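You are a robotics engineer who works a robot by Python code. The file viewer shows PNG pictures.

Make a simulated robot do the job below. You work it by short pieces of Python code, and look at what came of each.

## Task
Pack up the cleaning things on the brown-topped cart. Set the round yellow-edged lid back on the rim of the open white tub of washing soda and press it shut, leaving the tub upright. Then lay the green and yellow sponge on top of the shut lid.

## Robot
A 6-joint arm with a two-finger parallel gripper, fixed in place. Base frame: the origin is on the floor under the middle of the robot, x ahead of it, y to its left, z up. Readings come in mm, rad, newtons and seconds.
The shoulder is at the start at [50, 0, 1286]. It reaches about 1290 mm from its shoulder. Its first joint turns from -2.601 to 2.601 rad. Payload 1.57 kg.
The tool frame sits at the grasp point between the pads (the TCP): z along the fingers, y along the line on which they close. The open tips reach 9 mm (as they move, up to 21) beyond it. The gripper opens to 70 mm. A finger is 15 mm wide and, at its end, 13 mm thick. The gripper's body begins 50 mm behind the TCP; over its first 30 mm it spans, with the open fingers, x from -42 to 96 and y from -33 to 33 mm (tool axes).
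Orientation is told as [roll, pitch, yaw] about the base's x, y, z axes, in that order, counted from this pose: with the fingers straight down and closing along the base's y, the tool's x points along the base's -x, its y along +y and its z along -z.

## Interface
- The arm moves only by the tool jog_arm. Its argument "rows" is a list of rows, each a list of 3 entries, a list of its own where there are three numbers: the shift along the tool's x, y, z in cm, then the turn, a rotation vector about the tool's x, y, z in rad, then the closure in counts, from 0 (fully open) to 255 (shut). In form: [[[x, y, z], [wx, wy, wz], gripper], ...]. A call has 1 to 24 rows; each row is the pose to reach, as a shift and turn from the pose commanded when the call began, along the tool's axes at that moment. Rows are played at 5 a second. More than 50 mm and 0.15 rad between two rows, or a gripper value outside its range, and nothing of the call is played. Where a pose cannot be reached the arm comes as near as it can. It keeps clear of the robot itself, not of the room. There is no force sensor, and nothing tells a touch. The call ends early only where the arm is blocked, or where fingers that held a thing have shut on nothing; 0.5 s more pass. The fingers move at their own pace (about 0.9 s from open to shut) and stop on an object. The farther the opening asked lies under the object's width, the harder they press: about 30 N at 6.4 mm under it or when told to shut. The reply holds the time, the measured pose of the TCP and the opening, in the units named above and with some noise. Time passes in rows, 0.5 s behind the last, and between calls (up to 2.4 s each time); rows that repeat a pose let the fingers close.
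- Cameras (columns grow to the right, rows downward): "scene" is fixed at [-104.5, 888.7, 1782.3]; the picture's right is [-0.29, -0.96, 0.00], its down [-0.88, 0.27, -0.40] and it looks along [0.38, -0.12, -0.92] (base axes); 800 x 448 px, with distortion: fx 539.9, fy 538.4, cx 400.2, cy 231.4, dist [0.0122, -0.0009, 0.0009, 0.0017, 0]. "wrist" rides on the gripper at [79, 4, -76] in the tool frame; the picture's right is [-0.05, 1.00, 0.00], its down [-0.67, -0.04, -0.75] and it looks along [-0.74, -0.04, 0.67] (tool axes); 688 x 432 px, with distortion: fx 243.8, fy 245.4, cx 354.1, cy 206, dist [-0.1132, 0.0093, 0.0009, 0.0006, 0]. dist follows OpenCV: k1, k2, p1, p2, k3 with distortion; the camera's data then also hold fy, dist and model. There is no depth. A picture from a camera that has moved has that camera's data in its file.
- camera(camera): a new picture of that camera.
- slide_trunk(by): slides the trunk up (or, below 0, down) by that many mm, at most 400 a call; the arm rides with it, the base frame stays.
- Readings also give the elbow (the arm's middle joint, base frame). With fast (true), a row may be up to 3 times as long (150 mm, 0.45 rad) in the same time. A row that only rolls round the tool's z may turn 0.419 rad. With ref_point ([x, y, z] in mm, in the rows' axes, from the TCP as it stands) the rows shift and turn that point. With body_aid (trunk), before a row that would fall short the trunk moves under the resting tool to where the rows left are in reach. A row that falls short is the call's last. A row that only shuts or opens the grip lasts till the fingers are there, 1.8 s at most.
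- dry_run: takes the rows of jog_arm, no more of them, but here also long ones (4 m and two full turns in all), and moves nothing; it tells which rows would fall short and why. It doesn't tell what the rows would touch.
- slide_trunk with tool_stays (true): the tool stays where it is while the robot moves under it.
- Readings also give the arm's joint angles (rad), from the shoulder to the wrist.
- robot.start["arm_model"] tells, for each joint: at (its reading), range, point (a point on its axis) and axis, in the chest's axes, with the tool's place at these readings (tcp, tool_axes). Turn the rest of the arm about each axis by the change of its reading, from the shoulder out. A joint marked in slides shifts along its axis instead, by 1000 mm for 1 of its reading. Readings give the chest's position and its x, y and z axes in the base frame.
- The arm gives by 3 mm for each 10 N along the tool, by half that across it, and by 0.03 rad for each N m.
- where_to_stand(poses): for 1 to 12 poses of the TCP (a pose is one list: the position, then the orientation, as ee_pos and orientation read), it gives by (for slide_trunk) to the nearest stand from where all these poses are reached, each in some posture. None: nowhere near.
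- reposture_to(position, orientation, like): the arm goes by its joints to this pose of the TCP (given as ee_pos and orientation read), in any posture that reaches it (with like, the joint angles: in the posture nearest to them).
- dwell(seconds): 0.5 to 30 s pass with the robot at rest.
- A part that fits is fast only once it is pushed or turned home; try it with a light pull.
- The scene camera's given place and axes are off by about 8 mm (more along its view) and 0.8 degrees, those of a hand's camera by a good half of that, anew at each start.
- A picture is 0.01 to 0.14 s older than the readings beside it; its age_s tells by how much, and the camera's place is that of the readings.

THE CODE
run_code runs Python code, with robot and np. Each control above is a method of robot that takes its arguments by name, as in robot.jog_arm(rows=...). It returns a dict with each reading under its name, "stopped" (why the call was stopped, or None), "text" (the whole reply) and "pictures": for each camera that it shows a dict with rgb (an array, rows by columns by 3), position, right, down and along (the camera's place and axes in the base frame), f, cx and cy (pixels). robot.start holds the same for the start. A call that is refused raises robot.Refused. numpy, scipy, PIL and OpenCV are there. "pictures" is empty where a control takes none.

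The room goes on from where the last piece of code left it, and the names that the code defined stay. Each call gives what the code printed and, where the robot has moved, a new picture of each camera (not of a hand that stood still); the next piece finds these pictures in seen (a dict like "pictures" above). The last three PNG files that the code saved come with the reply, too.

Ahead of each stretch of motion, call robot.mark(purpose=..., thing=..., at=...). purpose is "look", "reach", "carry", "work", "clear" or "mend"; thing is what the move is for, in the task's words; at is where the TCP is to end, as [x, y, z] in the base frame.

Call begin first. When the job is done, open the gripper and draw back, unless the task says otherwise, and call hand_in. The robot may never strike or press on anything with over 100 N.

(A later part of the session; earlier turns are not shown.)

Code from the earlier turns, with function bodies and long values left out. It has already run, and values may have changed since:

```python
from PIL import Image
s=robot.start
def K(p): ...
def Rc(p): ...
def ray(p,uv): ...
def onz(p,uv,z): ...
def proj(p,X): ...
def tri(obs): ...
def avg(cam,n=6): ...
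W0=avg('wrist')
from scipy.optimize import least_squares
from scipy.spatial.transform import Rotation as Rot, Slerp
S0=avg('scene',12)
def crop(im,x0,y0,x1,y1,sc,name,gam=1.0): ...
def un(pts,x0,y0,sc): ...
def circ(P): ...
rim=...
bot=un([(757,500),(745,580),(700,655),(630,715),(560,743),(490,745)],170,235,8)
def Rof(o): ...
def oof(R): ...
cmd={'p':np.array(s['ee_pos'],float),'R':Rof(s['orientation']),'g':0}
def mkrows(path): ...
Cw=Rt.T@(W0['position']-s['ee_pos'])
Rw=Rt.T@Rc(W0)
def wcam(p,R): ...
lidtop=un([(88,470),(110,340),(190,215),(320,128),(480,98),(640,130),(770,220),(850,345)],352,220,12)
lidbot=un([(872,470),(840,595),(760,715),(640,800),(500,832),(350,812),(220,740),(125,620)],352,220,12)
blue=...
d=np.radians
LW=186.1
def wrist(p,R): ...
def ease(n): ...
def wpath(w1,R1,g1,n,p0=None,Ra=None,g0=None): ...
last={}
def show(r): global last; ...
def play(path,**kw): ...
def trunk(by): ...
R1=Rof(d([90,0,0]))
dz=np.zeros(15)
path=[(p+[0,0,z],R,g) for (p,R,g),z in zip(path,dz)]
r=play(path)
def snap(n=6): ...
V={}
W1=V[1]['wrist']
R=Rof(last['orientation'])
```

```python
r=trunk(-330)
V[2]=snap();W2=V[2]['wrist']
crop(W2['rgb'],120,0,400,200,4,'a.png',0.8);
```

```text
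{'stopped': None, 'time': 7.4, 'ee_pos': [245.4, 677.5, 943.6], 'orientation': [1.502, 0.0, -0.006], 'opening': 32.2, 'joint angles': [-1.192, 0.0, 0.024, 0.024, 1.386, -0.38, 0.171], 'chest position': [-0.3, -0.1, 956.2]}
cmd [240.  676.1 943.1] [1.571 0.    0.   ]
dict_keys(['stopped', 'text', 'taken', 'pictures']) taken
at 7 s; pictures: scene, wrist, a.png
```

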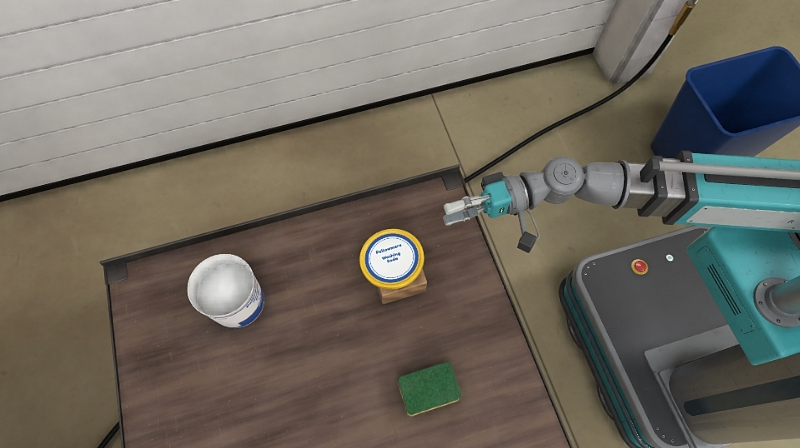

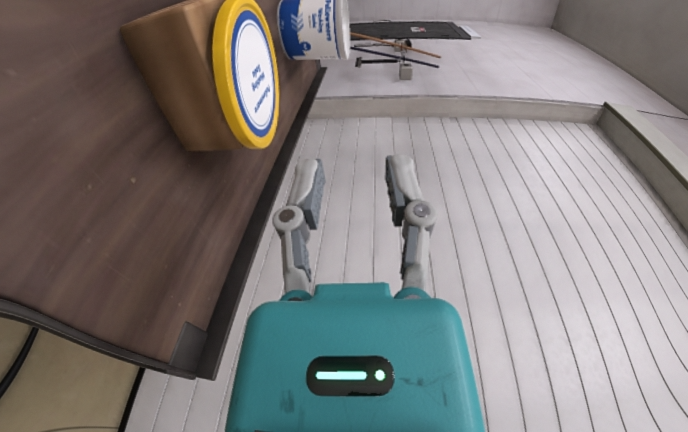

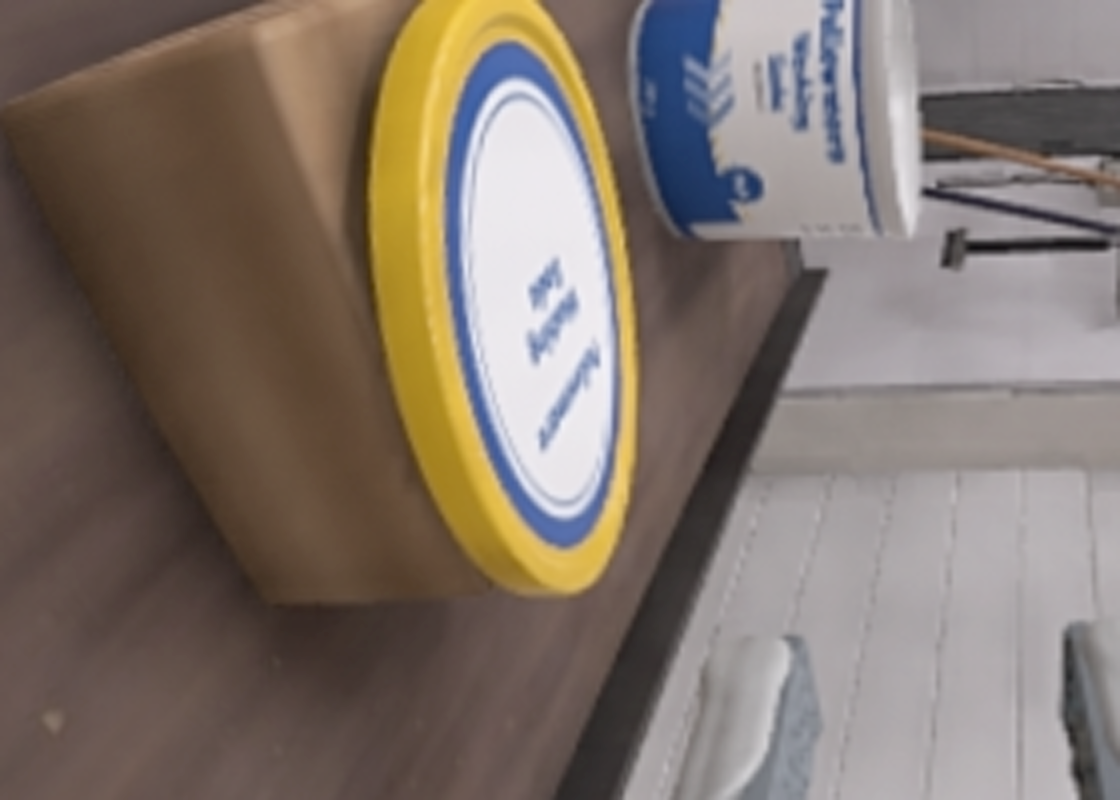

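```python
def u2(p): return un([p],120,0,4)[0]
def uS(p): return un([p],352,220,12)[0]
print('bot corner',tri([(S0,uS((372,1008))),(W2,u2((2,108)))]))
print('bot corner -y',tri([(S0,uS((885,850))),(W2,u2((2,108)))]))
print('top corner -y',tri([(S0,uS((897,740))),(W2,u2((255,35)))]))
for z in [780,785,790]:print(onz(W2,[u2((2,108)),u2((268,602))],z))
for z in [830,835,840]:print(onz(W2,[u2((255,35)),u2((365,320)),u2((490,592))],z),onz(W1,un([(125,100),(220,938),(70,957)],0,50,8),z))
crop(W2['rgb'],170,0,300,160,7,'a.png',0.7);crop(W2['rgb'],265,0,365,90,10,'b.png',0.8);crop(V[2]['scene']['rgb'],430,150,600,270,6,'c.png',0.8);
```

```text
bot corner (array([185.06238366, 833.09999663, 718.48563438]), [array([2.1, 3.8]), array([6.6, 7. ])])
bot corner -y (array([173.36245152, 754.02261051, 796.34446566]), [array([-0.1, -0.1]), array([-0.3, -0.3])])
top corner -y (array([174.51020531, 753.81654704, 847.41101641]), [array([0. , 0.1]), array([0.2, 0.2])])
[[174.29106601 769.86767665 780.        ]
 [282.77149704 769.93925374 780.        ]]
[[174.08811621 765.05749701 785.        ]
 [279.4637839  765.12702553 785.        ]]
[[173.88516641 760.24731737 790.        ]
 [276.15607076 760.31479731 790.        ]]
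[[175.53807417 778.4018557  830.        ]
 [225.44439811 778.54122274 830.        ]
 [290.67893675 781.44238525 830.        ]] [[175.77116678 843.6670964  830.        ]
 [280.52986379 760.72649871 830.        ]
 [268.41855834 742.89740001 830.        ]]
[[175.20374882 771.32078691 835.        ]
 [223.10901727 771.45456585 835.        ]
 [285.72789678 774.23940268 835.        ]] [[175.67102142 840.99358021 835.        ]
 [279.27318612 758.96864379 835.        ]
 [267.29558905 741.3363777  835.        ]]
[[174.86942347 764.23971812 840.        ]
 [220.77363643 764.36790896 840.        ]
 [280.77685681 767.03642011 840.        ]] [[175.57087606 838.32006402 840.        ]
 [278.01650844 757.21078887 840.        ]
 [266.17261976 739.7753554  840.        ]]
at 7 s; pictures: a.png, b.png, c.png
```

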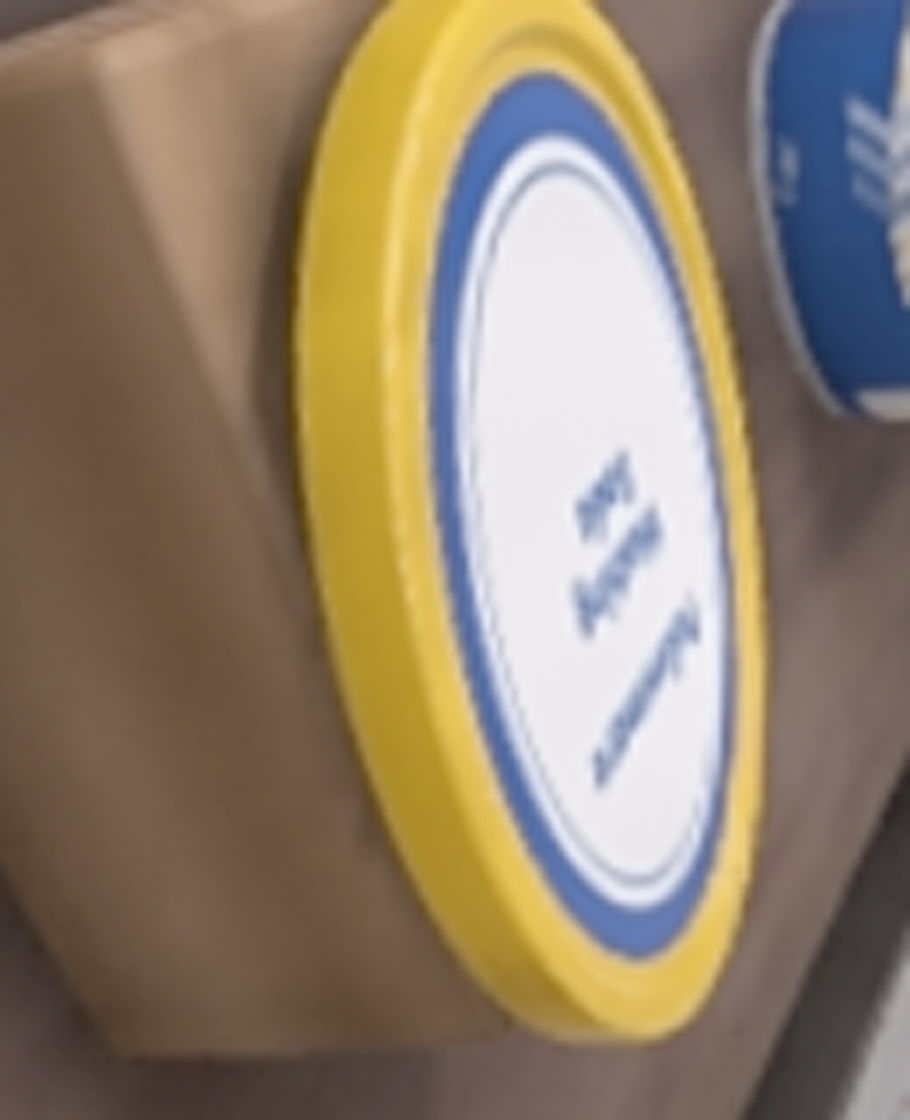

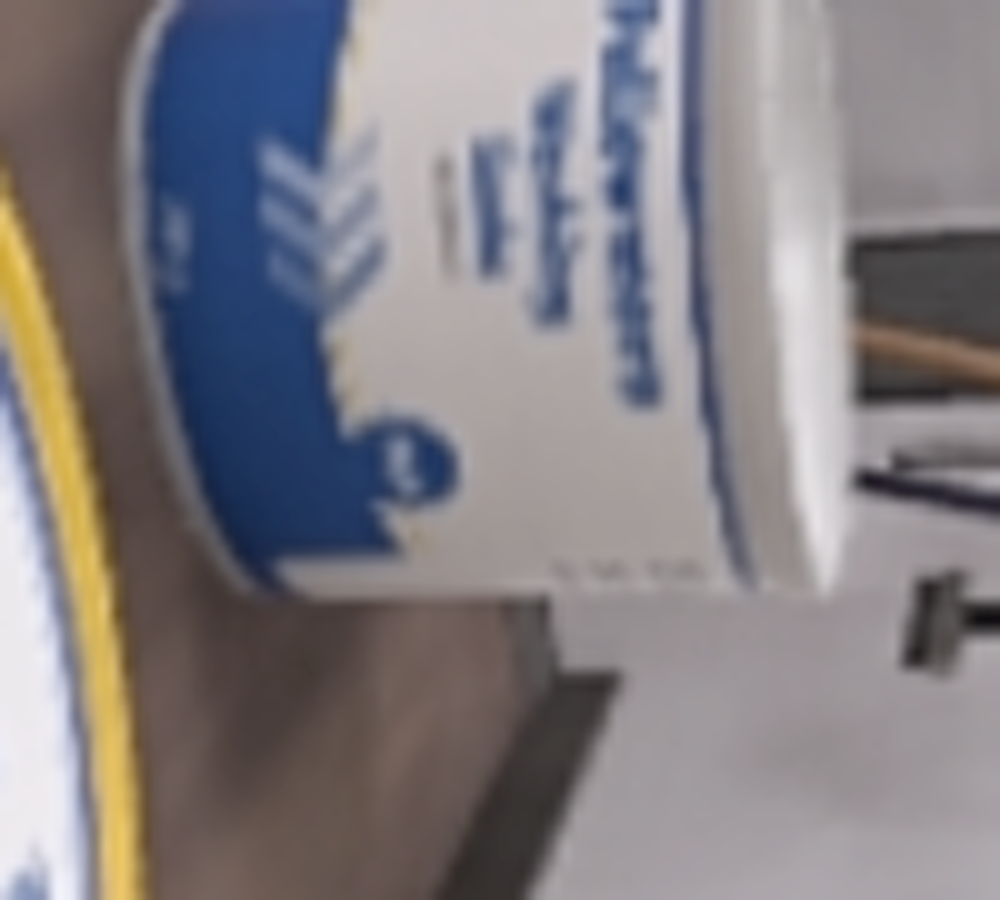

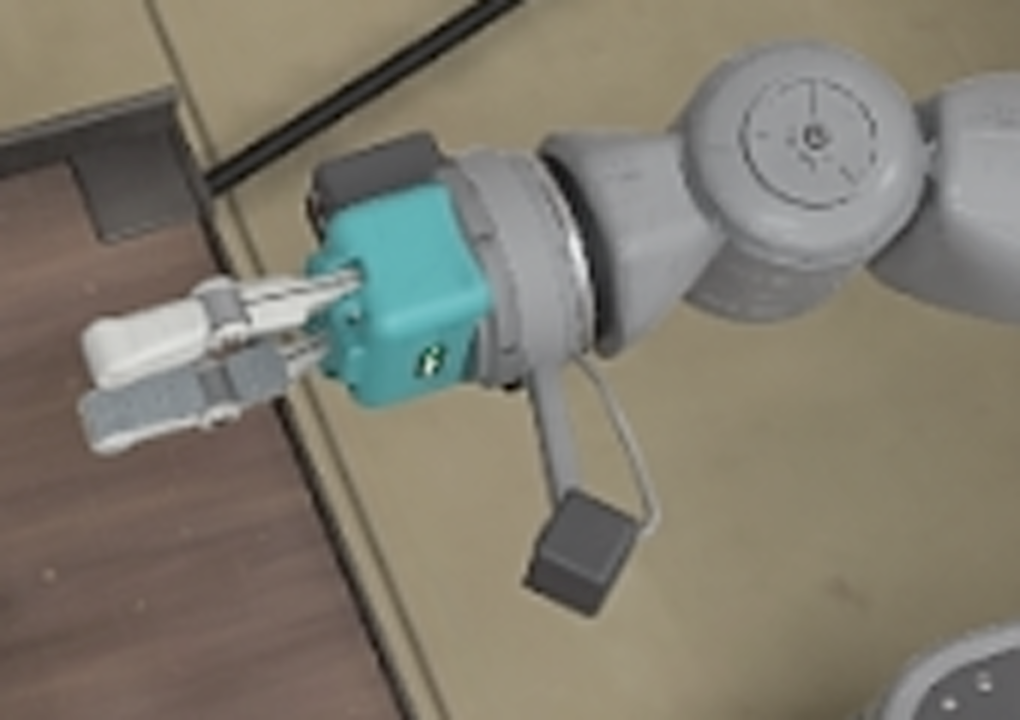

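```python
crop(W2['rgb'],265,140,445,240,7,'a.png');crop(W0['rgb'],210,155,510,270,5,'b.png');
a=crop(W2['rgb'],155,310,235,390,7,'t.png',0.6);b=crop(W1['rgb'],0,250,80,330,7,'t.png',0.6);c=crop(S0['rgb'],85,235,165,315,7,'t.png',0.6);e=crop(W1['rgb'],170,30,250,110,7,'t.png',0.6)
import os;os.remove('t.png')
Image.fromarray(np.vstack([np.hstack([a,b]),np.hstack([c,e])])).save('c.png')
ps=[robot.camera(camera='wrist')['pictures']['wrist'] for i in range(4)]
for p in ps:print(p['position'],p['along'])
```

```text
[167.2 601.8 954.7] [ 0.7469  0.6593 -0.0864]
[167.2 601.8 954.7] [ 0.7469  0.6593 -0.0864]
[167.2 601.8 954.7] [ 0.7469  0.6593 -0.0864]
[167.2 601.8 954.7] [ 0.7469  0.6593 -0.0864]
at 7 s; pictures: a.png, b.png, c.png
```

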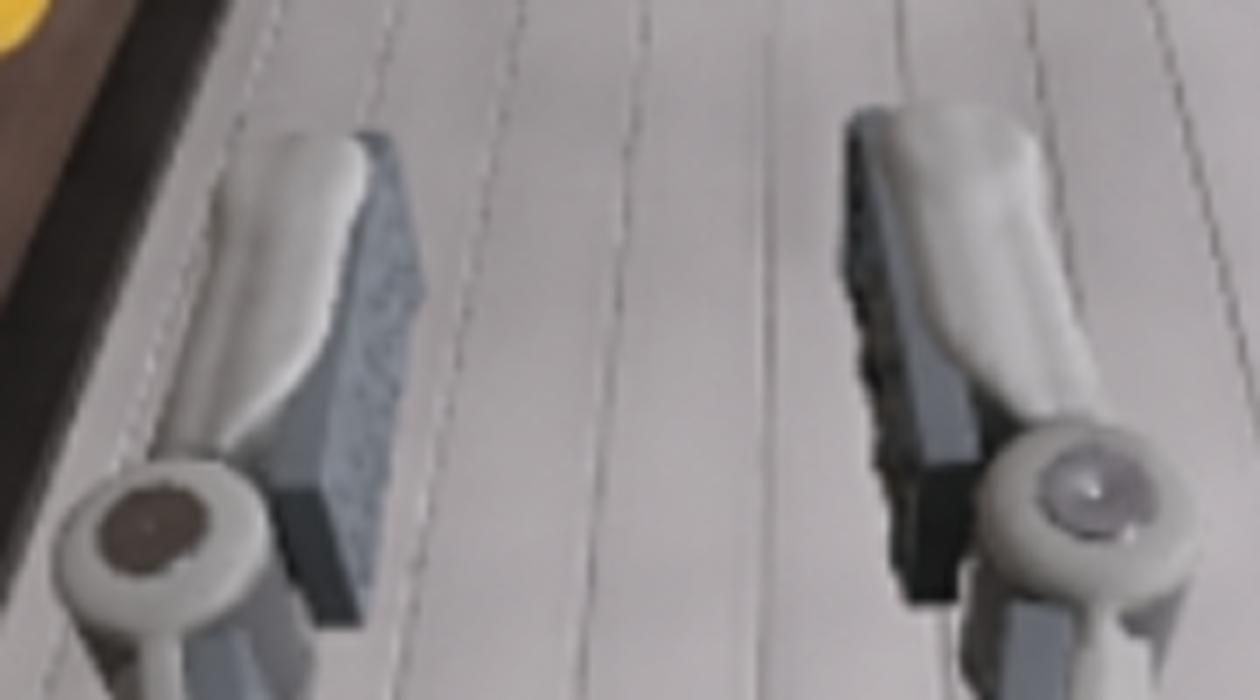

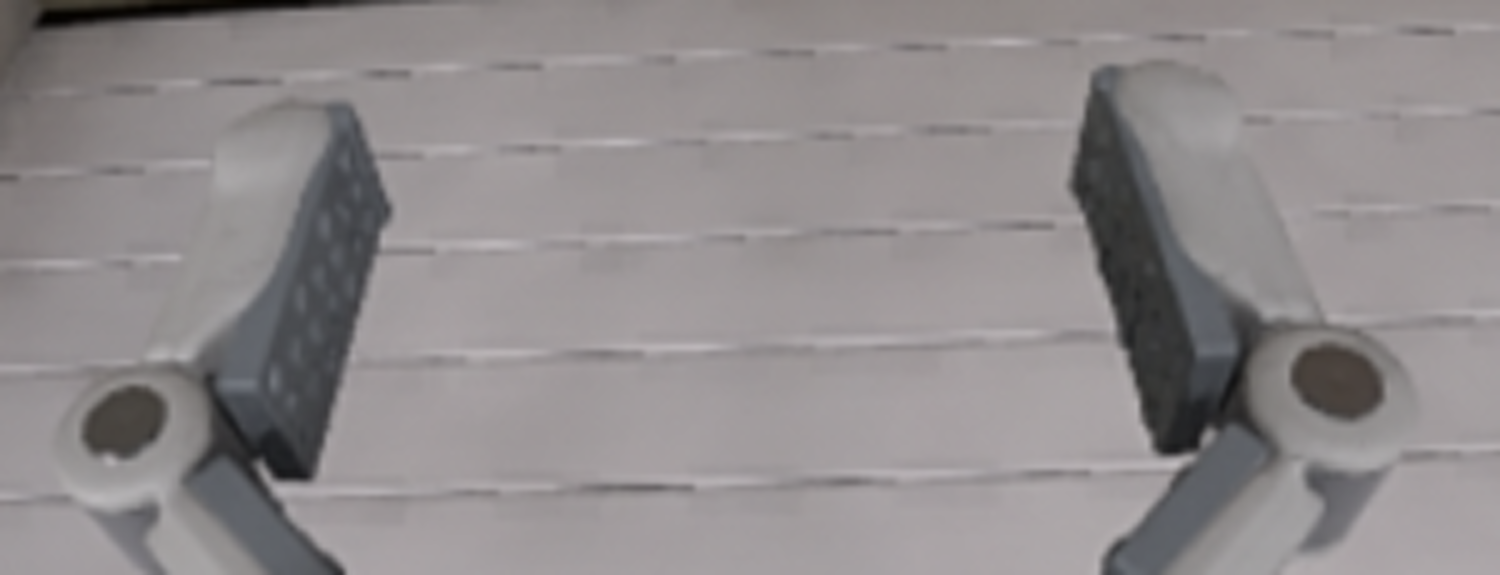

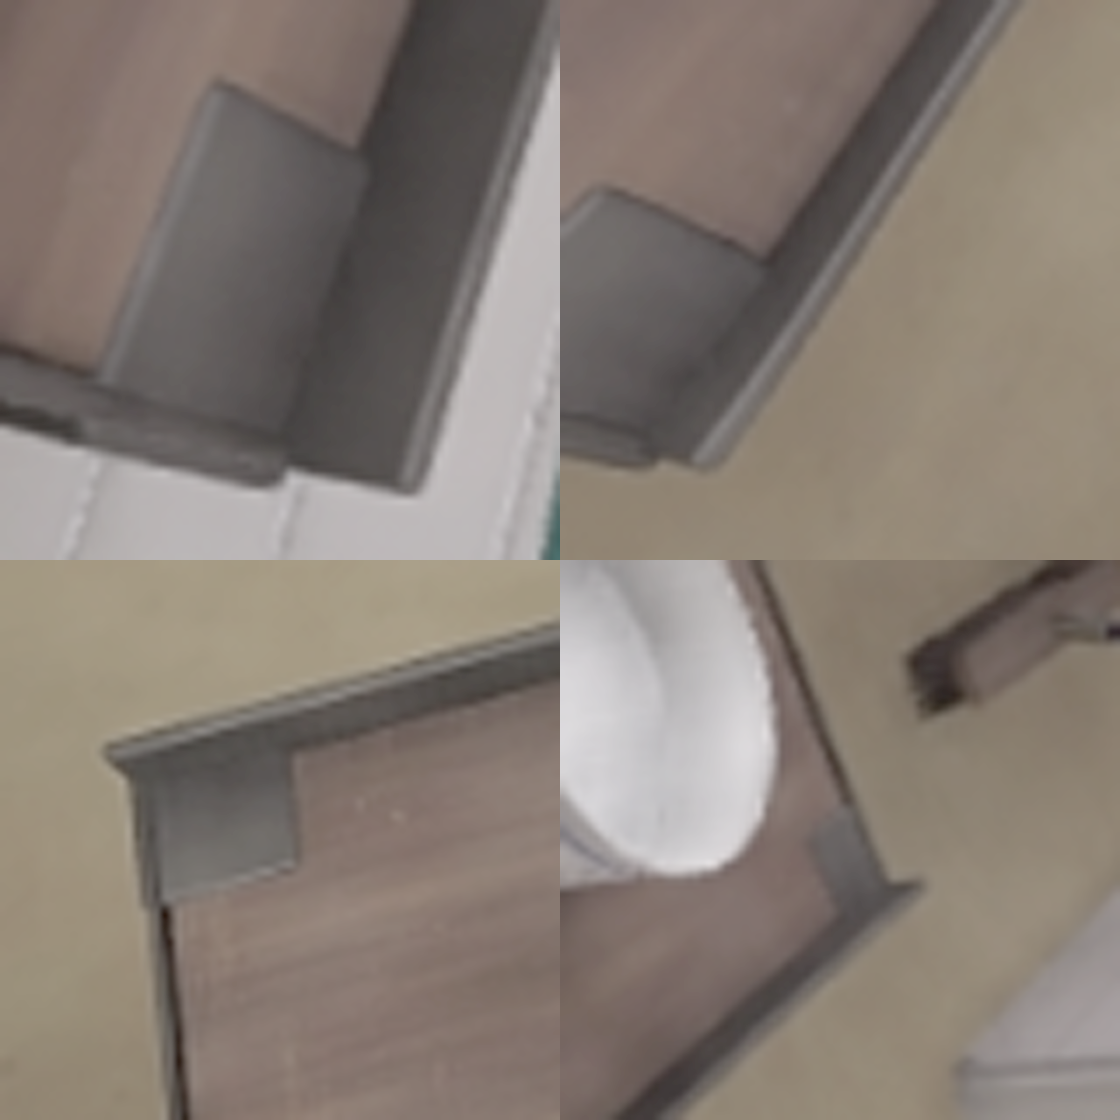

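```python
V[0]={'scene':S0,'wrist':W0,'last':s}
for i in V:
    l=V[i]['last'];R=Rof(l['orientation']);print(i,(R.T@(V[i]['wrist']['position']-l['ee_pos'])).round(2),Rot.from_matrix(Rw.T@R.T@Rc(V[i]['wrist'])).as_rotvec().round(4))
def U(p,x0,y0,sc): return un([p],x0,y0,sc)[0]
# world points: name -> [(cam,view,uv)]
PT={
'liptopN':[('s',0,U((388,241),420,140,10)),('w',0,U((278,112),380,0,8)),('w',1,U((708-560,465),0,250,7)),('w',2,U((412,491),155,310,7))],
'capN_in':[('s',0,U((273,505),420,140,10)),('w',1,U((603-560,185),0,250,7)),('w',2,U((217,80),155,310,7))],
'capN_lip':[('s',0,U((213,366),420,140,10)),('w',0,U((495,55),380,0,8)),('w',1,U((765-560,260),0,250,7)),('w',2,U((358,152),155,310,7))],
'liptopF':[('s',0,U((106,750-560),85,235,7)),('w',1,U((923-560,886-560),170,30,7)),('w',2,U((623,675),265,0,10))],
'capF_in':[('s',0,U((298,865-560),85,235,7)),('w',1,U((808-560,837-560),170,30,7))],
'blkB':[('s',0,uS((885,850))),('w',2,u2((2,108)))],
'blkT':[('s',0,uS((897,740))),('w',2,U((100,65),170,0,7))],
'blkT2':[('s',0,uS((362,905))),('w',1,U((127,98),0,50,8))],
}
# tool points: (cam,view,uv,fn(params)->tool xyz)
TP=[]
def pad(view,cam,uv,sx,sy,end,op,key,w=1): TP.append((cam,view,uv,(sx,sy,end,op,key),w))
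for uv,sx,sy,end in [((385,132),1,-1,0),((426,290),-1,-1,0),((320,484),1,-1,1),((362,626),-1,-1,1),((848,112),1,1,0),((840,268),-1,1,0),((920,465),1,1,1),((908,603),-1,1,1)]:
    pad(2,'w',U(uv,265,140,7),sx,sy,end,32.2,'t32')
for uv,sx,sy,end in [((350,103),1,-1,0),((392,210),-1,-1,0),((262,385),1,-1,1),((310,478),-1,-1,1),((1092,70),1,1,0),((1068,182),-1,1,0),((1197,355),1,1,1),((1158,452),-1,1,1)]:
    pad(0,'w',U(uv,210,155,5),sx,sy,end,69.7,'t70')
for uv,sx,sy,end in [((85,517),1,-1,0),((62,455),-1,-1,0),((252,468),1,-1,1),((228,410),-1,-1,1)]:
    pad(1,'s',U(uv,455,20,6),sx,sy,end,32.2,'t32')
for uv,sx,sy,end in [((92,440),1,-1,0),((79,400),-1,-1,0)]:
    pad(2,'s',U(uv,430,150,6),sx,sy,end,32.2,'t32')
# circles: (cam,view,uvs,centre key,z key,r key)
CI=[('s',0,blue,'lid','zlab','rlab'),
('w',2,un([(425,400),(436,230),(470,120),(535,70),(600,120),(660,250),(710,450),(735,660),(725,820),(690,925),(640,962),(570,925),(500,790),(450,610)],170,0,7),'lid','zlab','rlab'),
('w',1,un([(170,245),(300,265),(420,335),(505,450),(545,590),(520,740),(430,835),(300,868),(170,842)],0,50,8),'lid','zlab','rlab'),
('s',0,lidtop[1:],'lid','ztop','rlid'),('s',0,lidbot[1:-1],'lid','zbot','rlid'),
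('w',2,un([(385,0),(335,85),(305,200),(296,340),(303,500),(335,680),(385,830),(440,945),(500,1020)],170,0,7),'lid','zbot','rlid'),
('w',2,un([(600,15),(660,130),(715,290),(752,480),(768,680),(755,870),(722,975)],170,0,7),'lid','ztop','rlid'),
('w',1,un([(400,240),(510,350),(580,500),(595,640),(550,790),(450,895)],0,50,8),'lid','ztop','rlid'),
('s',0,rim,'tub','zrim','rrim'),
('w',1,un([(520,131),(610,175),(690,290),(727,430),(705,545),(625,600),(540,572),(460,470),(415,330),(420,205),(460,152)],110,0,8),'tub','zrim','rrim'),
('w',2,un([(828,20),(845,200),(855,380),(850,520),(795,480),(770,300),(755,100)],265,0,10),'tub','zrim','rrim'),
('s',0,bot,'tub','zcart','rbot'),
('w',1,un([(145,290),(112,385),(135,480),(195,570),(260,622)],110,0,8),'tub','zcart','rbot'),
('w',2,un([(140,30),(120,150),(135,320),(180,490),(235,585)],265,0,10),'tub','zcart','rbot'),
]
PAR={'lid':[234,801],'zlab':[855],'rlab':[49],'ztop':[857],'zbot':[847],'rlid':[59],'tub':[259,1100],'zrim':[895],'rrim':[56],'zcart':[795],'rbot':[52],'t32':[19],'t70':[9],'plen':[30],'pw':[7.],'dop':[0.],'ds':[0]*6,'dw':[0]*6}
EXTRA=[]
def mod(p,pos,M):
    q=dict(p);q['position']=pos;q['right'],q['down'],q['along']=M.T;return q
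def cams(P):
    S=mod(S0,S0['position']+Rc(S0)@P['ds'][:3],Rc(S0)@Rot.from_rotvec(P['ds'][3:]/1000).as_matrix())
    W={};T={}
    for i in V:
        l=V[i]['last'];e=P['e%d'%i];R=Rot.from_rotvec(e[3:]/1000).as_matrix()@Rof(l['orientation']);p=l['ee_pos']+e[:3]
        T[i]=(p,R);W[i]=mod(V[i]['wrist'],p+R@(Cw+P['dw'][:3]),R@Rw@Rot.from_rotvec(P['dw'][3:]/1000).as_matrix())
    return S,W,T
th=np.linspace(0,2*np.pi,361)
def ring(c,z,r): return np.c_[c[0]+r*np.cos(th),c[1]+r*np.sin(th),np.full(len(th),z)]
def curve_res(cam,uv,X):
    c=(X-cam['position'])@Rc(cam);Q=c[:,:2]/np.maximum(c[:,2:],1)
    dd=ray(cam,uv)@Rc(cam);n=dd[:,:2]/dd[:,2:]
    j=np.argmin(((n[:,None]-(Q[None,:-1]+Q[None,1:])/2)**2).sum(2),axis=1)
    t=Q[j+1]-Q[j];t/=np.linalg.norm(t,axis=1)[:,None];v=n-Q[j]
    k=np.sqrt(dd[:,2]) if cam['f']<300 else 1
    return (v[:,0]*t[:,1]-v[:,1]*t[:,0])*cam['f']*k*k
def resid(P,verbose=False):
    S,W,T=cams(P);g=lambda c,i:S if c=='s' else W[i];out=[]
    def add(n,r,sg):
        out.append(np.ravel(r/np.array(sg)))
        if verbose: print(n,np.round(r,1))
    for n,ob in PT.items(): add(n,np.concatenate([proj(g(c,i),P[n])[0]-uv for c,i,uv in ob]),0.6)
    r=[]
    for c,i,uv,(sx,sy,end,op,key),w in TP:
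        X=T[i][0]+T[i][1]@[sx*P['pw'][0],sy*(op+P['dop'][0])/2,P[key][0]-end*P['plen'][0]];r+=list((proj(g(c,i),X)[0]-uv)*w)
    add('pads',np.array(r),0.7)
    for c,i,uv,ck,zk,rk in CI: add((c,i,zk),curve_res(g(c,i),uv,ring(P[ck],P[zk][0],P[rk][0])),0.6)
    for f in EXTRA: f(P,S,W,T,add)
    add('ds',P['ds'],[6,6,10,10,10,10]);add('dw',P['dw'],[3.5,3.5,3.5,6,6,6])
    for i in V: add('e%d'%i,P['e%d'%i],[.5,.5,.5,1.5,1.5,1.5])
    add('pri',np.array([P['t70'][0]-9,P['pw'][0]-7.2,P['dop'][0],P['blkB'][2]-P['zcart'][0],P['blkT'][2]-P['zbot'][0]]),[1,.5,1,1.5,1.5])
    return np.concatenate(out)
def solve(verbose=True):
    global P,SC,WC,TC
    for n,ob in PT.items():
        if n not in PAR: PAR[n]=tri([(S0 if c=='s' else V[i]['wrist'],uv) for c,i,uv in ob])[0]
    for i in V: PAR.setdefault('e%d'%i,[0]*6)
    ks=list(PAR);sz=np.cumsum([0]+[len(PAR[k]) for k in ks])
    up=lambda x:{k:x[a:b] for k,a,b in zip(ks,sz,sz[1:])}
    x0=np.concatenate([np.array(PAR[k],float) for k in ks])
    def jac(x):
        f0=resid(up(x));return np.array([(resid(up(x+0.01*e))-f0)/0.01 for e in np.eye(len(x))]).T
    o=least_squares(lambda x:resid(up(x)),x0,jac=jac,loss='soft_l1',f_scale=1.5,max_nfev=12)
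    P=up(o.x);PAR.update(P);sd=up(np.sqrt(np.diag(np.linalg.pinv(o.jac.T@o.jac))))
    if verbose:resid(P,True)
    for k in ks:
        if k[0]!='e':print(k,P[k].round(1),'+-',sd[k].round(1))
    SC,WC,TC=cams(P)
np.set_printoptions(linewidth=200,suppress=True)
import time;t0=time.time();solve();print(time.time()-t0)
```

```text
1 [ 77.98   5.63 -76.75] [-0.0009  0.0022  0.0006]
2 [ 77.74   5.84 -76.75] [ 0.002  -0.0013  0.0021]
0 [ 78.5   6.2 -77.1] [0. 0. 0.]
liptopN [ 0.7  0.4  0.6  0.9 -0.6  0.5  0.3 -0.3]
capN_in [-0.4 -0.6 -0.1  0.1  0.1 -0.2]
capN_lip [ 0.6 -0.   0.   0.7 -0.7 -0.2  0.2  0.1]
liptopF [-0.2  0.3  0.6 -0.3 -0.5  0.6]
capF_in [-0.8  0.2 -0.6  0.6]
blkB [-0.3 -0.1 -0.   0.1]
blkT [ 0.2 -0.1  0.3  0. ]
blkT2 [-0.6  0.4 -0.1  0.6]
pads [ 0.   0.4 -1.8 -1.1  1.9  0.   1.6  0.3  1.3  0.1  1.3 -0.7 -1.2 -0.5 -1.7  1.  -0.8 -0.1 -1.6 -0.8 -0.   0.2  1.5  0.9  1.3 -0.1  1.4 -0.8 -1.6 -0.4 -1.7  0.7  0.7  0.1  0.5  1.  -0.5  0.4 -0.7
  0.7  1.8  0.5  1.3  0.1]
('s', 0, 'zlab') [-0.6 -0.3 -0.1  0.4 -0.2 -0.7 -0.6 -0.4 -0.5 -0.7 -0.9 -0.9]
('w', 2, 'zlab') [ 4.1  3.2  0.6 -2.6 -0.1  3.   5.   5.1  4.5  2.2 -0.9 -0.8  2.   3.7]
('w', 1, 'zlab') [-0.6 -0.4  0.6  1.5  1.2 -0.9 -1.1 -0.6 -0.4]
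('s', 0, 'ztop') [0.2 0.1 0.1 0.2 0.2 0.3 0.1]
('s', 0, 'zbot') [ 0.2 -0.1 -0.5 -0.5 -0.3 -0. ]
('w', 2, 'zbot') [-0.1  0.6  1.   1.4  0.8 -0.2 -1.1 -2.3 -2.7]
('w', 2, 'ztop') [-3.7 -1.9 -0.7  0.4  0.8  0.4  0.1]
('w', 1, 'ztop') [-0.6  0.4  1.   0.8 -0.1 -0.5]
('s', 0, 'zrim') [ 0.1  0.3  0.1 -0.1 -0.   0.2  0.3 -0.2 -0.6  0.   0.4  0.3 -0.   0.1  0.5]
('w', 1, 'zrim') [ 0.1  0.2 -0.1 -0.5 -0.2 -0.1 -0.4 -0.   0.  -0.7 -0.1]
('w', 2, 'zrim') [-0.5 -0.6 -0.9 -0.7  0.2 -0.5 -1.2]
('s', 0, 'zcart') [-0.   0.1  0.3 -0.1 -0.4 -0.3]
('w', 1, 'zcart') [ 0.4 -0.   0.6  0.8  0.2]
('w', 2, 'zcart') [-0.4 -0.5 -0.3 -0.1  0.1]
ds [ 2.8  4.4  3.   2.1 -0.2  2.8]
dw [ 3.  -2.  -1.2 -4.8  1.1  4.5]
e1 [ 0.7 -0.1  3.2  0.5  2.6 -1.7]
e2 [-0.1  0.4 -1.  -0.8 -2.6  0.2]
e0 [ 1.9  2.4  0.4  2.  -1.5 -0.7]
pri [ 0.1 -0.1  1.6  0.8 -7.2]
lid [233.2 799.8] +- [1.2 1.7]
zlab [856.] +- [1.5]
rlab [47.8] +- [0.4]
ztop [851.1] +- [1.5]
zbot [853.3] +- [1.4]
rlid [60.2] +- [0.5]
tub [ 255.4 1096.8] +- [2.4 3.5]
zrim [899.5] +- [1.7]
rrim [56.3] +- [0.5]
zcart [793.6] +- [2.1]
rbot [50.1] +- [0.8]
t32 [20.] +- [1.]
t70 [9.1] +- [0.9]
plen [32.9] +- [0.4]
pw [7.1] +- [0.2]
dop [1.6] +- [0.6]
ds [ 2.8  4.4  3.   2.1 -0.2  2.8] +- [2.9 2.6 6.3 2.8 3.3 4.5]
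dw [ 3.  -2.  -1.2 -4.8  1.1  4.5] +- [0.8 0.4 1.2 4.4 2.9 2.1]
liptopN [402.8 603.8 813.9] +- [1.9 1.5 2. ]
capN_in [365.  642.6 792.4] +- [1.8 1.4 2.2]
capN_lip [396.9 642.5 793.9] +- [1.9 1.5 2.2]
liptopF [ 403.4 1329.8  811.6] +- [4.2 5.7 3.3]
capF_in [ 367.8 1295.3  785. ] +- [4.4 5.9 4.8]
blkB [171.4 752.8 794.4] +- [1.2 1.9 2. ]
blkT [172.2 751.8 846.1] +- [1.1 1.9 1.6]
blkT2 [171.9 837.6 842.6] +- [1.5 2.3 3. ]
2.61165452003479
at 7 s; pictures: none, as the robot has not moved
```

```python
LC=[c for c in CI if c[3]=='lid'];CI=[c for c in CI if c[3]!='lid']
PAR.update({'tilt':[0,60.],'ztop':[855],'zbot':[845],'zlab':[853],'dop2':[0.]})
def lidring(P,z,r):
    Rl=Rot.from_rotvec([P['tilt'][0]/1000,P['tilt'][1]/1000,0]).as_matrix()
    return ring([0,0],z-P['ztop'][0],r)@Rl.T+[P['lid'][0],P['lid'][1],P['ztop'][0]]
def ex_lid(P,S,W,T,add):
    for c,i,uv,ck,zk,rk in LC: add((c,i,zk),curve_res(S if c=='s' else W[i],uv,lidring(P,P[zk][0],P[rk][0])),0.6)
EXTRA=[ex_lid]
def resid(P,verbose=False):
    S,W,T=cams(P);g=lambda c,i:S if c=='s' else W[i];out=[]
    def add(n,r,sg):
        out.append(np.ravel(r/np.array(sg)))
        if verbose: print(n,np.round(r,1))
    for n,ob in PT.items(): add(n,np.concatenate([proj(g(c,i),P[n])[0]-uv for c,i,uv in ob]),0.6)
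    r=[]
    for c,i,uv,(sx,sy,end,op,key),w in TP:
        X=T[i][0]+T[i][1]@[sx*P['pw'][0],sy*(op+P['dop2' if end else 'dop'][0])/2,P[key][0]-end*P['plen'][0]];r+=list((proj(g(c,i),X)[0]-uv)*w)
    add('pads',np.array(r),0.7)
    for c,i,uv,ck,zk,rk in CI: add((c,i,zk),curve_res(g(c,i),uv,ring(P[ck],P[zk][0],P[rk][0])),0.6)
    for f in EXTRA: f(P,S,W,T,add)
    add('ds',P['ds'],[6,6,10,10,10,10]);add('dw',P['dw'],[3.5,3.5,3.5,6,6,6])
    for i in V: add('e%d'%i,P['e%d'%i],[.5,.5,.5,1.5,1.5,1.5])
    add('pri',np.array([P['t70'][0]-9,P['pw'][0]-7.2,P['dop'][0],P['blkB'][2]-P['zcart'][0],P['blkT'][2]-P['blkT2'][2],P['liptopN'][2]-P['liptopF'][2],P['capN_in'][2]-P['capF_in'][2],P['capN_in'][2]-P['zcart'][0]]),[1,.5,1,1.5,.5,.5,.5,2])
    return np.concatenate(out)
solve()
```

```text
liptopN [ 0.5  0.7  0.6  0.2 -0.1  0.9  0.1 -0.2]
capN_in [-0.3 -0.1 -0.3  0.3  0.3 -0.1]
capN_lip [ 0.1  0.2  0.   0.2 -0.1  0.1  0.  -0.1]
liptopF [-0.2  0.3  0.3 -0.1 -0.8  0.4]
capF_in [-0.1  0.  -0.1 -0. ]
blkB [-0.3  0.  -0.1  0. ]
blkT [-0.  0.  0.  0.]
blkT2 [-0.   0.3  0.   0.1]
pads [ 0.9  0.7 -0.8 -0.8  0.2  0.1  0.2  0.4  0.   0.2  0.2 -0.5  0.5 -0.9 -0.1  0.6  0.5  0.4 -0.3 -0.2 -1.2  0.4  0.6  1.  -0.2 -0.2 -0.  -0.7 -0.2 -1.  -0.4  0.1  0.5 -0.4  0.1  0.3 -0.8  0.4 -1.2
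  0.6  1.2 -0.   0.7 -0.5]
('s', 0, 'zrim') [ 0.1  0.2  0.  -0.1 -0.   0.3  0.4 -0.1 -0.5  0.1  0.5  0.3 -0.   0.1  0.4]
('w', 1, 'zrim') [ 0.1  0.1 -0.1 -0.5 -0.2 -0.1 -0.5 -0.1  0.  -0.7 -0.1]
('w', 2, 'zrim') [-0.5 -0.6 -0.9 -0.6 -0.1 -0.7 -1.2]
('s', 0, 'zcart') [-0.2  0.   0.2 -0.1 -0.5 -0.5]
('w', 1, 'zcart') [0.3 0.1 0.7 0.9 0.1]
('w', 2, 'zcart') [ 0.  -0.2 -0.1 -0.1 -0.1]
('s', 0, 'zlab') [-0.3 -0.4 -0.6 -0.1 -0.4 -0.5 -0.3 -0.4 -0.6 -0.7 -0.7 -0.5]
('w', 2, 'zlab') [ 2.4  1.4 -0.3 -1.4  1.3  3.2  3.8  2.8  1.7  0.4 -0.5  0.4  2.3  2.9]
('w', 1, 'zlab') [-0.6 -0.3  0.6  1.2  0.6 -1.3 -0.8 -0.   0.1]
('s', 0, 'ztop') [ 0.2 -0.2 -0.3 -0.1  0.2  0.6  0.5]
('s', 0, 'zbot') [ 0.4  0.  -0.5 -0.4 -0.1  0.4]
('w', 2, 'zbot') [-0.3 -0.3 -0.   0.5  0.5  0.3  0.1 -0.5 -0.7]
('w', 2, 'ztop') [-0.4  0.5  0.5  0.4 -0.2 -1.1 -1.2]
('w', 1, 'ztop') [-0.   0.8  1.   0.5 -0.2 -0.2]
ds [2.6 6.1 6.8 2.7 1.4 5.4]
dw [ 4.  -1.9 -1.6 -8.9  0.3  8.7]
e1 [-0.  -0.4  0.9  0.1  0.9 -0.9]
e2 [-0.1  0.5 -2.5  0.1 -0.2  0.5]
e0 [ 0.2  0.3  0.1  1.  -0.7 -0.3]
pri [-0.1  0.   0.7  0.6 -0.  -0.1  0.5 -2.3]
lid [231.9 798.8] +- [1.1 1.7]
zlab [854.9] +- [2.4]
rlab [48.1] +- [0.4]
ztop [852.2] +- [2.6]
zbot [851.] +- [2.6]
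rlid [60.4] +- [0.6]
tub [ 254.5 1094.2] +- [2.2 3.2]
zrim [899.9] +- [2.4]
rrim [56.1] +- [0.4]
zcart [793.8] +- [2.9]
rbot [49.4] +- [0.7]
t32 [19.8] +- [0.9]
t70 [8.9] +- [0.8]
plen [32.8] +- [0.3]
pw [7.2] +- [0.1]
dop [0.7] +- [0.4]
ds [2.6 6.1 6.8 2.7 1.4 5.4] +- [2.7 2.4 4.  2.7 2.8 4. ]
dw [ 4.  -1.9 -1.6 -8.9  0.3  8.7] +- [0.6 0.3 1.  3.9 2.3 1.8]
liptopN [401.5 602.8 811.1] +- [1.4 1.  2.8]
capN_in [362.2 641.7 791.4] +- [1.5 1.1 3. ]
capN_lip [396.  642.  790.9] +- [1.5 1.  2.9]
liptopF [ 403.2 1326.2  811.2] +- [3.8 4.8 2.9]
capF_in [ 364.5 1288.1  790.9] +- [3.6 4.6 3.1]
blkB [170.1 752.2 794.4] +- [1.1 1.8 2.9]
blkT [171.2 751.6 845.3] +- [1.  1.8 2.5]
blkT2 [170.  835.8 845.3] +- [1.4 2.1 2.6]
tilt [-15.4  58.7] +- [12.8  6.9]
dop2 [3.3] +- [0.4]
at 7 s; pictures: none, as the robot has not moved
```

```python
def fitring(obs,x0):
    def X(x):
        Rl=Rot.from_rotvec([x[4],x[5],0]).as_matrix();return ring([0,0],0,x[3])@Rl.T+x[:3]
    f=lambda x:np.concatenate([curve_res(SC if c=='s' else WC[i],uv,X(x)) for c,i,uv,*_ in obs])
    o=least_squares(f,x0,diff_step=1e-5,x_scale=[1,1,1,1,.02,.02]);print(o.x.round(3),o.fun.round(1));return o.x
for t in [-.2,0.01,.2]:
    fitring(LC[:3],[232,799,855,48,0.01,t])
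print(LC[1][2]);print(proj(WC[2],onz(WC[2],LC[1][2],855))-LC[1][2]);print(proj(WC[1],onz(WC[1],LC[2][2],855))-LC[2][2])
```

```text
[232.221 799.332 853.833  49.094  -0.087   0.068] [ 0.3 -0.2 -0.5  0.3  0.3 -0.1 -0.1 -0.3 -0.3  0.1  0.5  0.5  0.   0.2  0.1 -0.3  0.   0.4  0.3 -0.3 -0.1  0.4  0.6 -0.4 -0.1  0.1 -0.2 -0.2  0.2  0.5 -0.2 -1.2 -0.2  0.4  0.2]
[232.221 799.332 853.833  49.094  -0.087   0.068] [ 0.3 -0.2 -0.5  0.3  0.3 -0.1 -0.1 -0.3 -0.3  0.1  0.5  0.5  0.   0.2  0.1 -0.3  0.   0.4  0.3 -0.3 -0.1  0.4  0.6 -0.4 -0.1  0.1 -0.2 -0.2  0.2  0.5 -0.2 -1.2 -0.2  0.4  0.2]
[232.221 799.332 853.833  49.094  -0.087   0.068] [ 0.3 -0.2 -0.5  0.3  0.3 -0.1 -0.1 -0.3 -0.3  0.1  0.5  0.5  0.   0.2  0.1 -0.3  0.   0.4  0.3 -0.3 -0.1  0.4  0.6 -0.4 -0.1  0.1 -0.2 -0.2  0.2  0.5 -0.2 -1.2 -0.2  0.4  0.2]
[[230.28571429  56.71428571]
 [231.85714286  32.42857143]
 [236.71428571  16.71428571]
 [246.           9.57142857]
 [255.28571429  16.71428571]
 [263.85714286  35.28571429]
 [271.          63.85714286]
 [274.57142857  93.85714286]
 [273.14285714 116.71428571]
 [268.14285714 131.71428571]
 [261.         137.        ]
 [251.         131.71428571]
 [241.         112.42857143]
 [233.85714286  86.71428571]]
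[[0. 0.]
 [0. 0.]
 [0. 0.]
 [0. 0.]
 [0. 0.]
 [0. 0.]
 [0. 0.]
 [0. 0.]
 [0. 0.]
 [0. 0.]
 [0. 0.]
 [0. 0.]
 [0. 0.]
 [0. 0.]]
[[0. 0.]
 [0. 0.]
 [0. 0.]
 [0. 0.]
 [0. 0.]
 [0. 0.]
 [0. 0.]
 [0. 0.]
 [0. 0.]]
at 7 s; pictures: none, as the robot has not moved
```

```python
PAR.update({'tilt':[-87,68.],'ztop':[855],'zbot':[845],'zlab':[853],'rlab':[49],'rlid':[59]})
solve(False);solve()
```

```text
lid [231.3 794.8] +- [1.  1.2]
zlab [857.] +- [0.8]
rlab [48.4] +- [0.3]
ztop [858.7] +- [0.8]
zbot [849.6] +- [0.9]
rlid [58.3] +- [0.4]
tub [ 252.3 1085.9] +- [1.9 1.8]
zrim [901.4] +- [1.]
rrim [55.2] +- [0.3]
zcart [796.8] +- [1.3]
rbot [49.1] +- [0.7]
t32 [18.9] +- [0.9]
t70 [7.9] +- [0.9]
plen [32.9] +- [0.3]
pw [7.2] +- [0.1]
dop [0.8] +- [0.4]
ds [ 1.3  4.3 16.6  2.   7.   0.6] +- [2.6 2.2 2.8 2.6 2.6 3.5]
dw [ 3.9 -1.5 -2.9 -6.5 -2.8  5.4] +- [0.6 0.3 1.  3.5 2.2 1.7]
liptopN [399.6 600.7 814.8] +- [1.1 0.9 1.2]
capN_in [360.  638.9 795.6] +- [1.3 1.  1.4]
capN_lip [393.9 639.3 794.9] +- [1.2 0.9 1.4]
liptopF [ 397.1 1312.7  814.8] +- [3.1 2.8 1.3]
capF_in [ 358.9 1275.1  795.6] +- [3.  2.7 1.4]
blkB [169.7 747.9 798.4] +- [1.  1.5 1.4]
blkT [170.9 747.4 848.8] +- [0.9 1.5 1.1]
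blkT2 [169.3 830.1 848.8] +- [1.2 1.5 1.2]
tilt [-87.4  72.8] +- [5.7 4.9]
dop2 [3.4] +- [0.4]
liptopN [ 0.4  0.5  0.5  0.1  0.2  0.6 -0.1 -0.1]
capN_in [-0.4 -0.2 -0.3 -0.1  0.1  0.1]
capN_lip [ 0.   0.  -0.  -0.   0.1 -0.1 -0.   0.1]
liptopF [ 0.1  0.   0.4 -0.2 -0.2  0.1]
capF_in [ 0.1 -0.2  0.1 -0.3]
blkB [-0.3  0.1 -0.1  0.1]
blkT [0.1 0.2 0.  0. ]
blkT2 [0.3 0.4 0.2 0.1]
pads [ 1.1  0.6 -0.7 -0.9  0.  -0.1  0.   0.2  0.2  0.3  0.4 -0.4  0.4 -0.8 -0.2  0.7  0.7  0.2 -0.2 -0.5 -1.4  0.1  0.4  0.7 -0.2  0.1  0.1 -0.6 -0.4 -0.7 -0.6  0.4  0.6 -0.6  0.2  0.  -0.3  0.4 -0.7
  0.4  0.3 -0.1 -0.2 -0.7]
('s', 0, 'zrim') [ 0.1  0.2  0.  -0.2 -0.1  0.2  0.4 -0.  -0.4  0.3  0.6  0.4 -0.   0.1  0.4]
('w', 1, 'zrim') [-0.1  0.1 -0.1 -0.5 -0.2 -0.1 -0.4  0.   0.1 -0.8 -0.3]
('w', 2, 'zrim') [-0.3 -0.4 -0.7 -0.5 -0.1 -0.7 -1.2]
('s', 0, 'zcart') [-0.2 -0.   0.2 -0.  -0.3 -0.2]
('w', 1, 'zcart') [ 0.2 -0.   0.6  0.9  0.2]
('w', 2, 'zcart') [-0.  -0.3 -0.2 -0.2 -0.2]
('s', 0, 'zlab') [ 0.2 -0.3 -0.5  0.2  0.3 -0.  -0.1 -0.2 -0.3  0.   0.4  0.4]
('w', 2, 'zlab') [ 0.   0.  -0.2 -0.6  0.1  0.6  0.4 -0.3 -0.2  0.3  0.7 -0.1  0.2  0.3]
('w', 1, 'zlab') [-0.3 -0.2  0.3  0.6 -0.1 -1.2 -0.3  0.3  0.1]
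('s', 0, 'ztop') [-0.3 -0.5 -0.3  0.3  0.7  0.8  0. ]
('s', 0, 'zbot') [-0.2 -0.4 -0.6 -0.2  0.3  0.5]
('w', 2, 'zbot') [-0.   0.4  0.3  0.5  0.1 -0.2 -0.2 -0.5 -0.6]
('w', 2, 'ztop') [ 0.2  0.5 -0.1 -0.4 -0.6 -0.3  0.6]
('w', 1, 'ztop') [-0.4  0.3  0.5  0.1 -0.2 -0.3]
ds [ 1.3  4.3 16.6  2.   7.   0.6]
dw [ 3.9 -1.5 -2.9 -6.5 -2.8  5.4]
e1 [-0.  -0.1  0.1 -0.5  0.4 -0.3]
e2 [ 0.  -0.1 -0.1 -0.1 -0.1 -0.1]
e0 [ 0.   0.2  0.   0.6 -0.  -0.1]
pri [-1.1  0.   0.8  1.6  0.   0.   0.  -1.2]
lid [231.3 794.8] +- [1.  1.2]
zlab [857.] +- [0.8]
rlab [48.4] +- [0.3]
ztop [858.7] +- [0.8]
zbot [849.6] +- [0.9]
rlid [58.3] +- [0.4]
tub [ 252.3 1085.9] +- [1.9 1.8]
zrim [901.4] +- [1.]
rrim [55.2] +- [0.3]
zcart [796.8] +- [1.3]
rbot [49.1] +- [0.7]
t32 [18.9] +- [0.9]
t70 [7.9] +- [0.9]
plen [32.9] +- [0.3]
pw [7.2] +- [0.1]
dop [0.8] +- [0.4]
ds [ 1.3  4.3 16.6  2.   7.   0.6] +- [2.6 2.2 2.8 2.6 2.6 3.5]
dw [ 3.9 -1.5 -2.9 -6.5 -2.8  5.4] +- [0.6 0.3 1.  3.5 2.2 1.7]
liptopN [399.6 600.7 814.8] +- [1.1 0.9 1.2]
capN_in [360.  638.9 795.6] +- [1.3 1.  1.4]
capN_lip [393.9 639.3 794.9] +- [1.2 0.9 1.4]
liptopF [ 397.1 1312.7  814.8] +- [3.1 2.8 1.3]
capF_in [ 358.9 1275.1  795.6] +- [3.  2.7 1.4]
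blkB [169.7 747.9 798.4] +- [1.  1.5 1.4]
blkT [170.9 747.4 848.8] +- [0.9 1.5 1.1]
blkT2 [169.3 830.1 848.8] +- [1.2 1.5 1.2]
tilt [-87.4  72.8] +- [5.7 4.9]
dop2 [3.4] +- [0.4]
at 7 s; pictures: none, as the robot has not moved
```

```python
cmd['p']=np.array([245.3,677.3,943.2]);cmd['R']=Rof([1.5005,0.0005,-0.0065])
robot.mark(purpose="reach",thing="round yellow-edged lid",at=[231,725,860])
r=trunk(-83.3)
V[3]=snap()
Rg=Rof([1.5005,0.06,0.0])
wg=wrist([231.3,710,860],Rg)
path=wpath(wg,Rg,160,4);print(path[-1][0])
r=play(path)
V[4]=snap()
crop(V[4]['wrist']['rgb'],250,0,450,230,5,'a.png',0.8);crop(V[3]['wrist']['rgb'],220,0,420,200,5,'b.png',0.8);crop(V[4]['scene']['rgb'],350,200,500,310,7,'c.png',0.8);
```

```text
{'stopped': None, 'time': 9.0, 'ee_pos': [246.7, 676.3, 860.6], 'orientation': [1.502, 0.002, -0.004], 'opening': 32.2, 'joint angles': [-1.192, 0.0, 0.024, 0.024, 1.389, -0.38, 0.169], 'chest position': [0.5, -0.4, 872.4]}
cmd [245.3 677.3 859.9] [ 1.501  0.001 -0.006]
dict_keys(['stopped', 'text', 'taken', 'pictures']) taken
[231.3        710.         859.92351978]
{'stopped': None, 'time': 10.2, 'ee_pos': [232.1, 709.7, 860.4], 'orientation': [1.506, 0.059, 0.01], 'opening': 26.4, 'joint angles': [-1.232, 0.0, 0.038, 0.038, 1.384, -0.36, 0.232], 'chest position': [0.4, -0.5, 872.4]}
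cmd [231.3 710.  859.9] [1.501 0.06  0.   ]
dict_keys(['stopped', 'text', 'taken', 'pictures']) taken
at 10 s; pictures: scene, wrist, a.png, b.png, c.png
```

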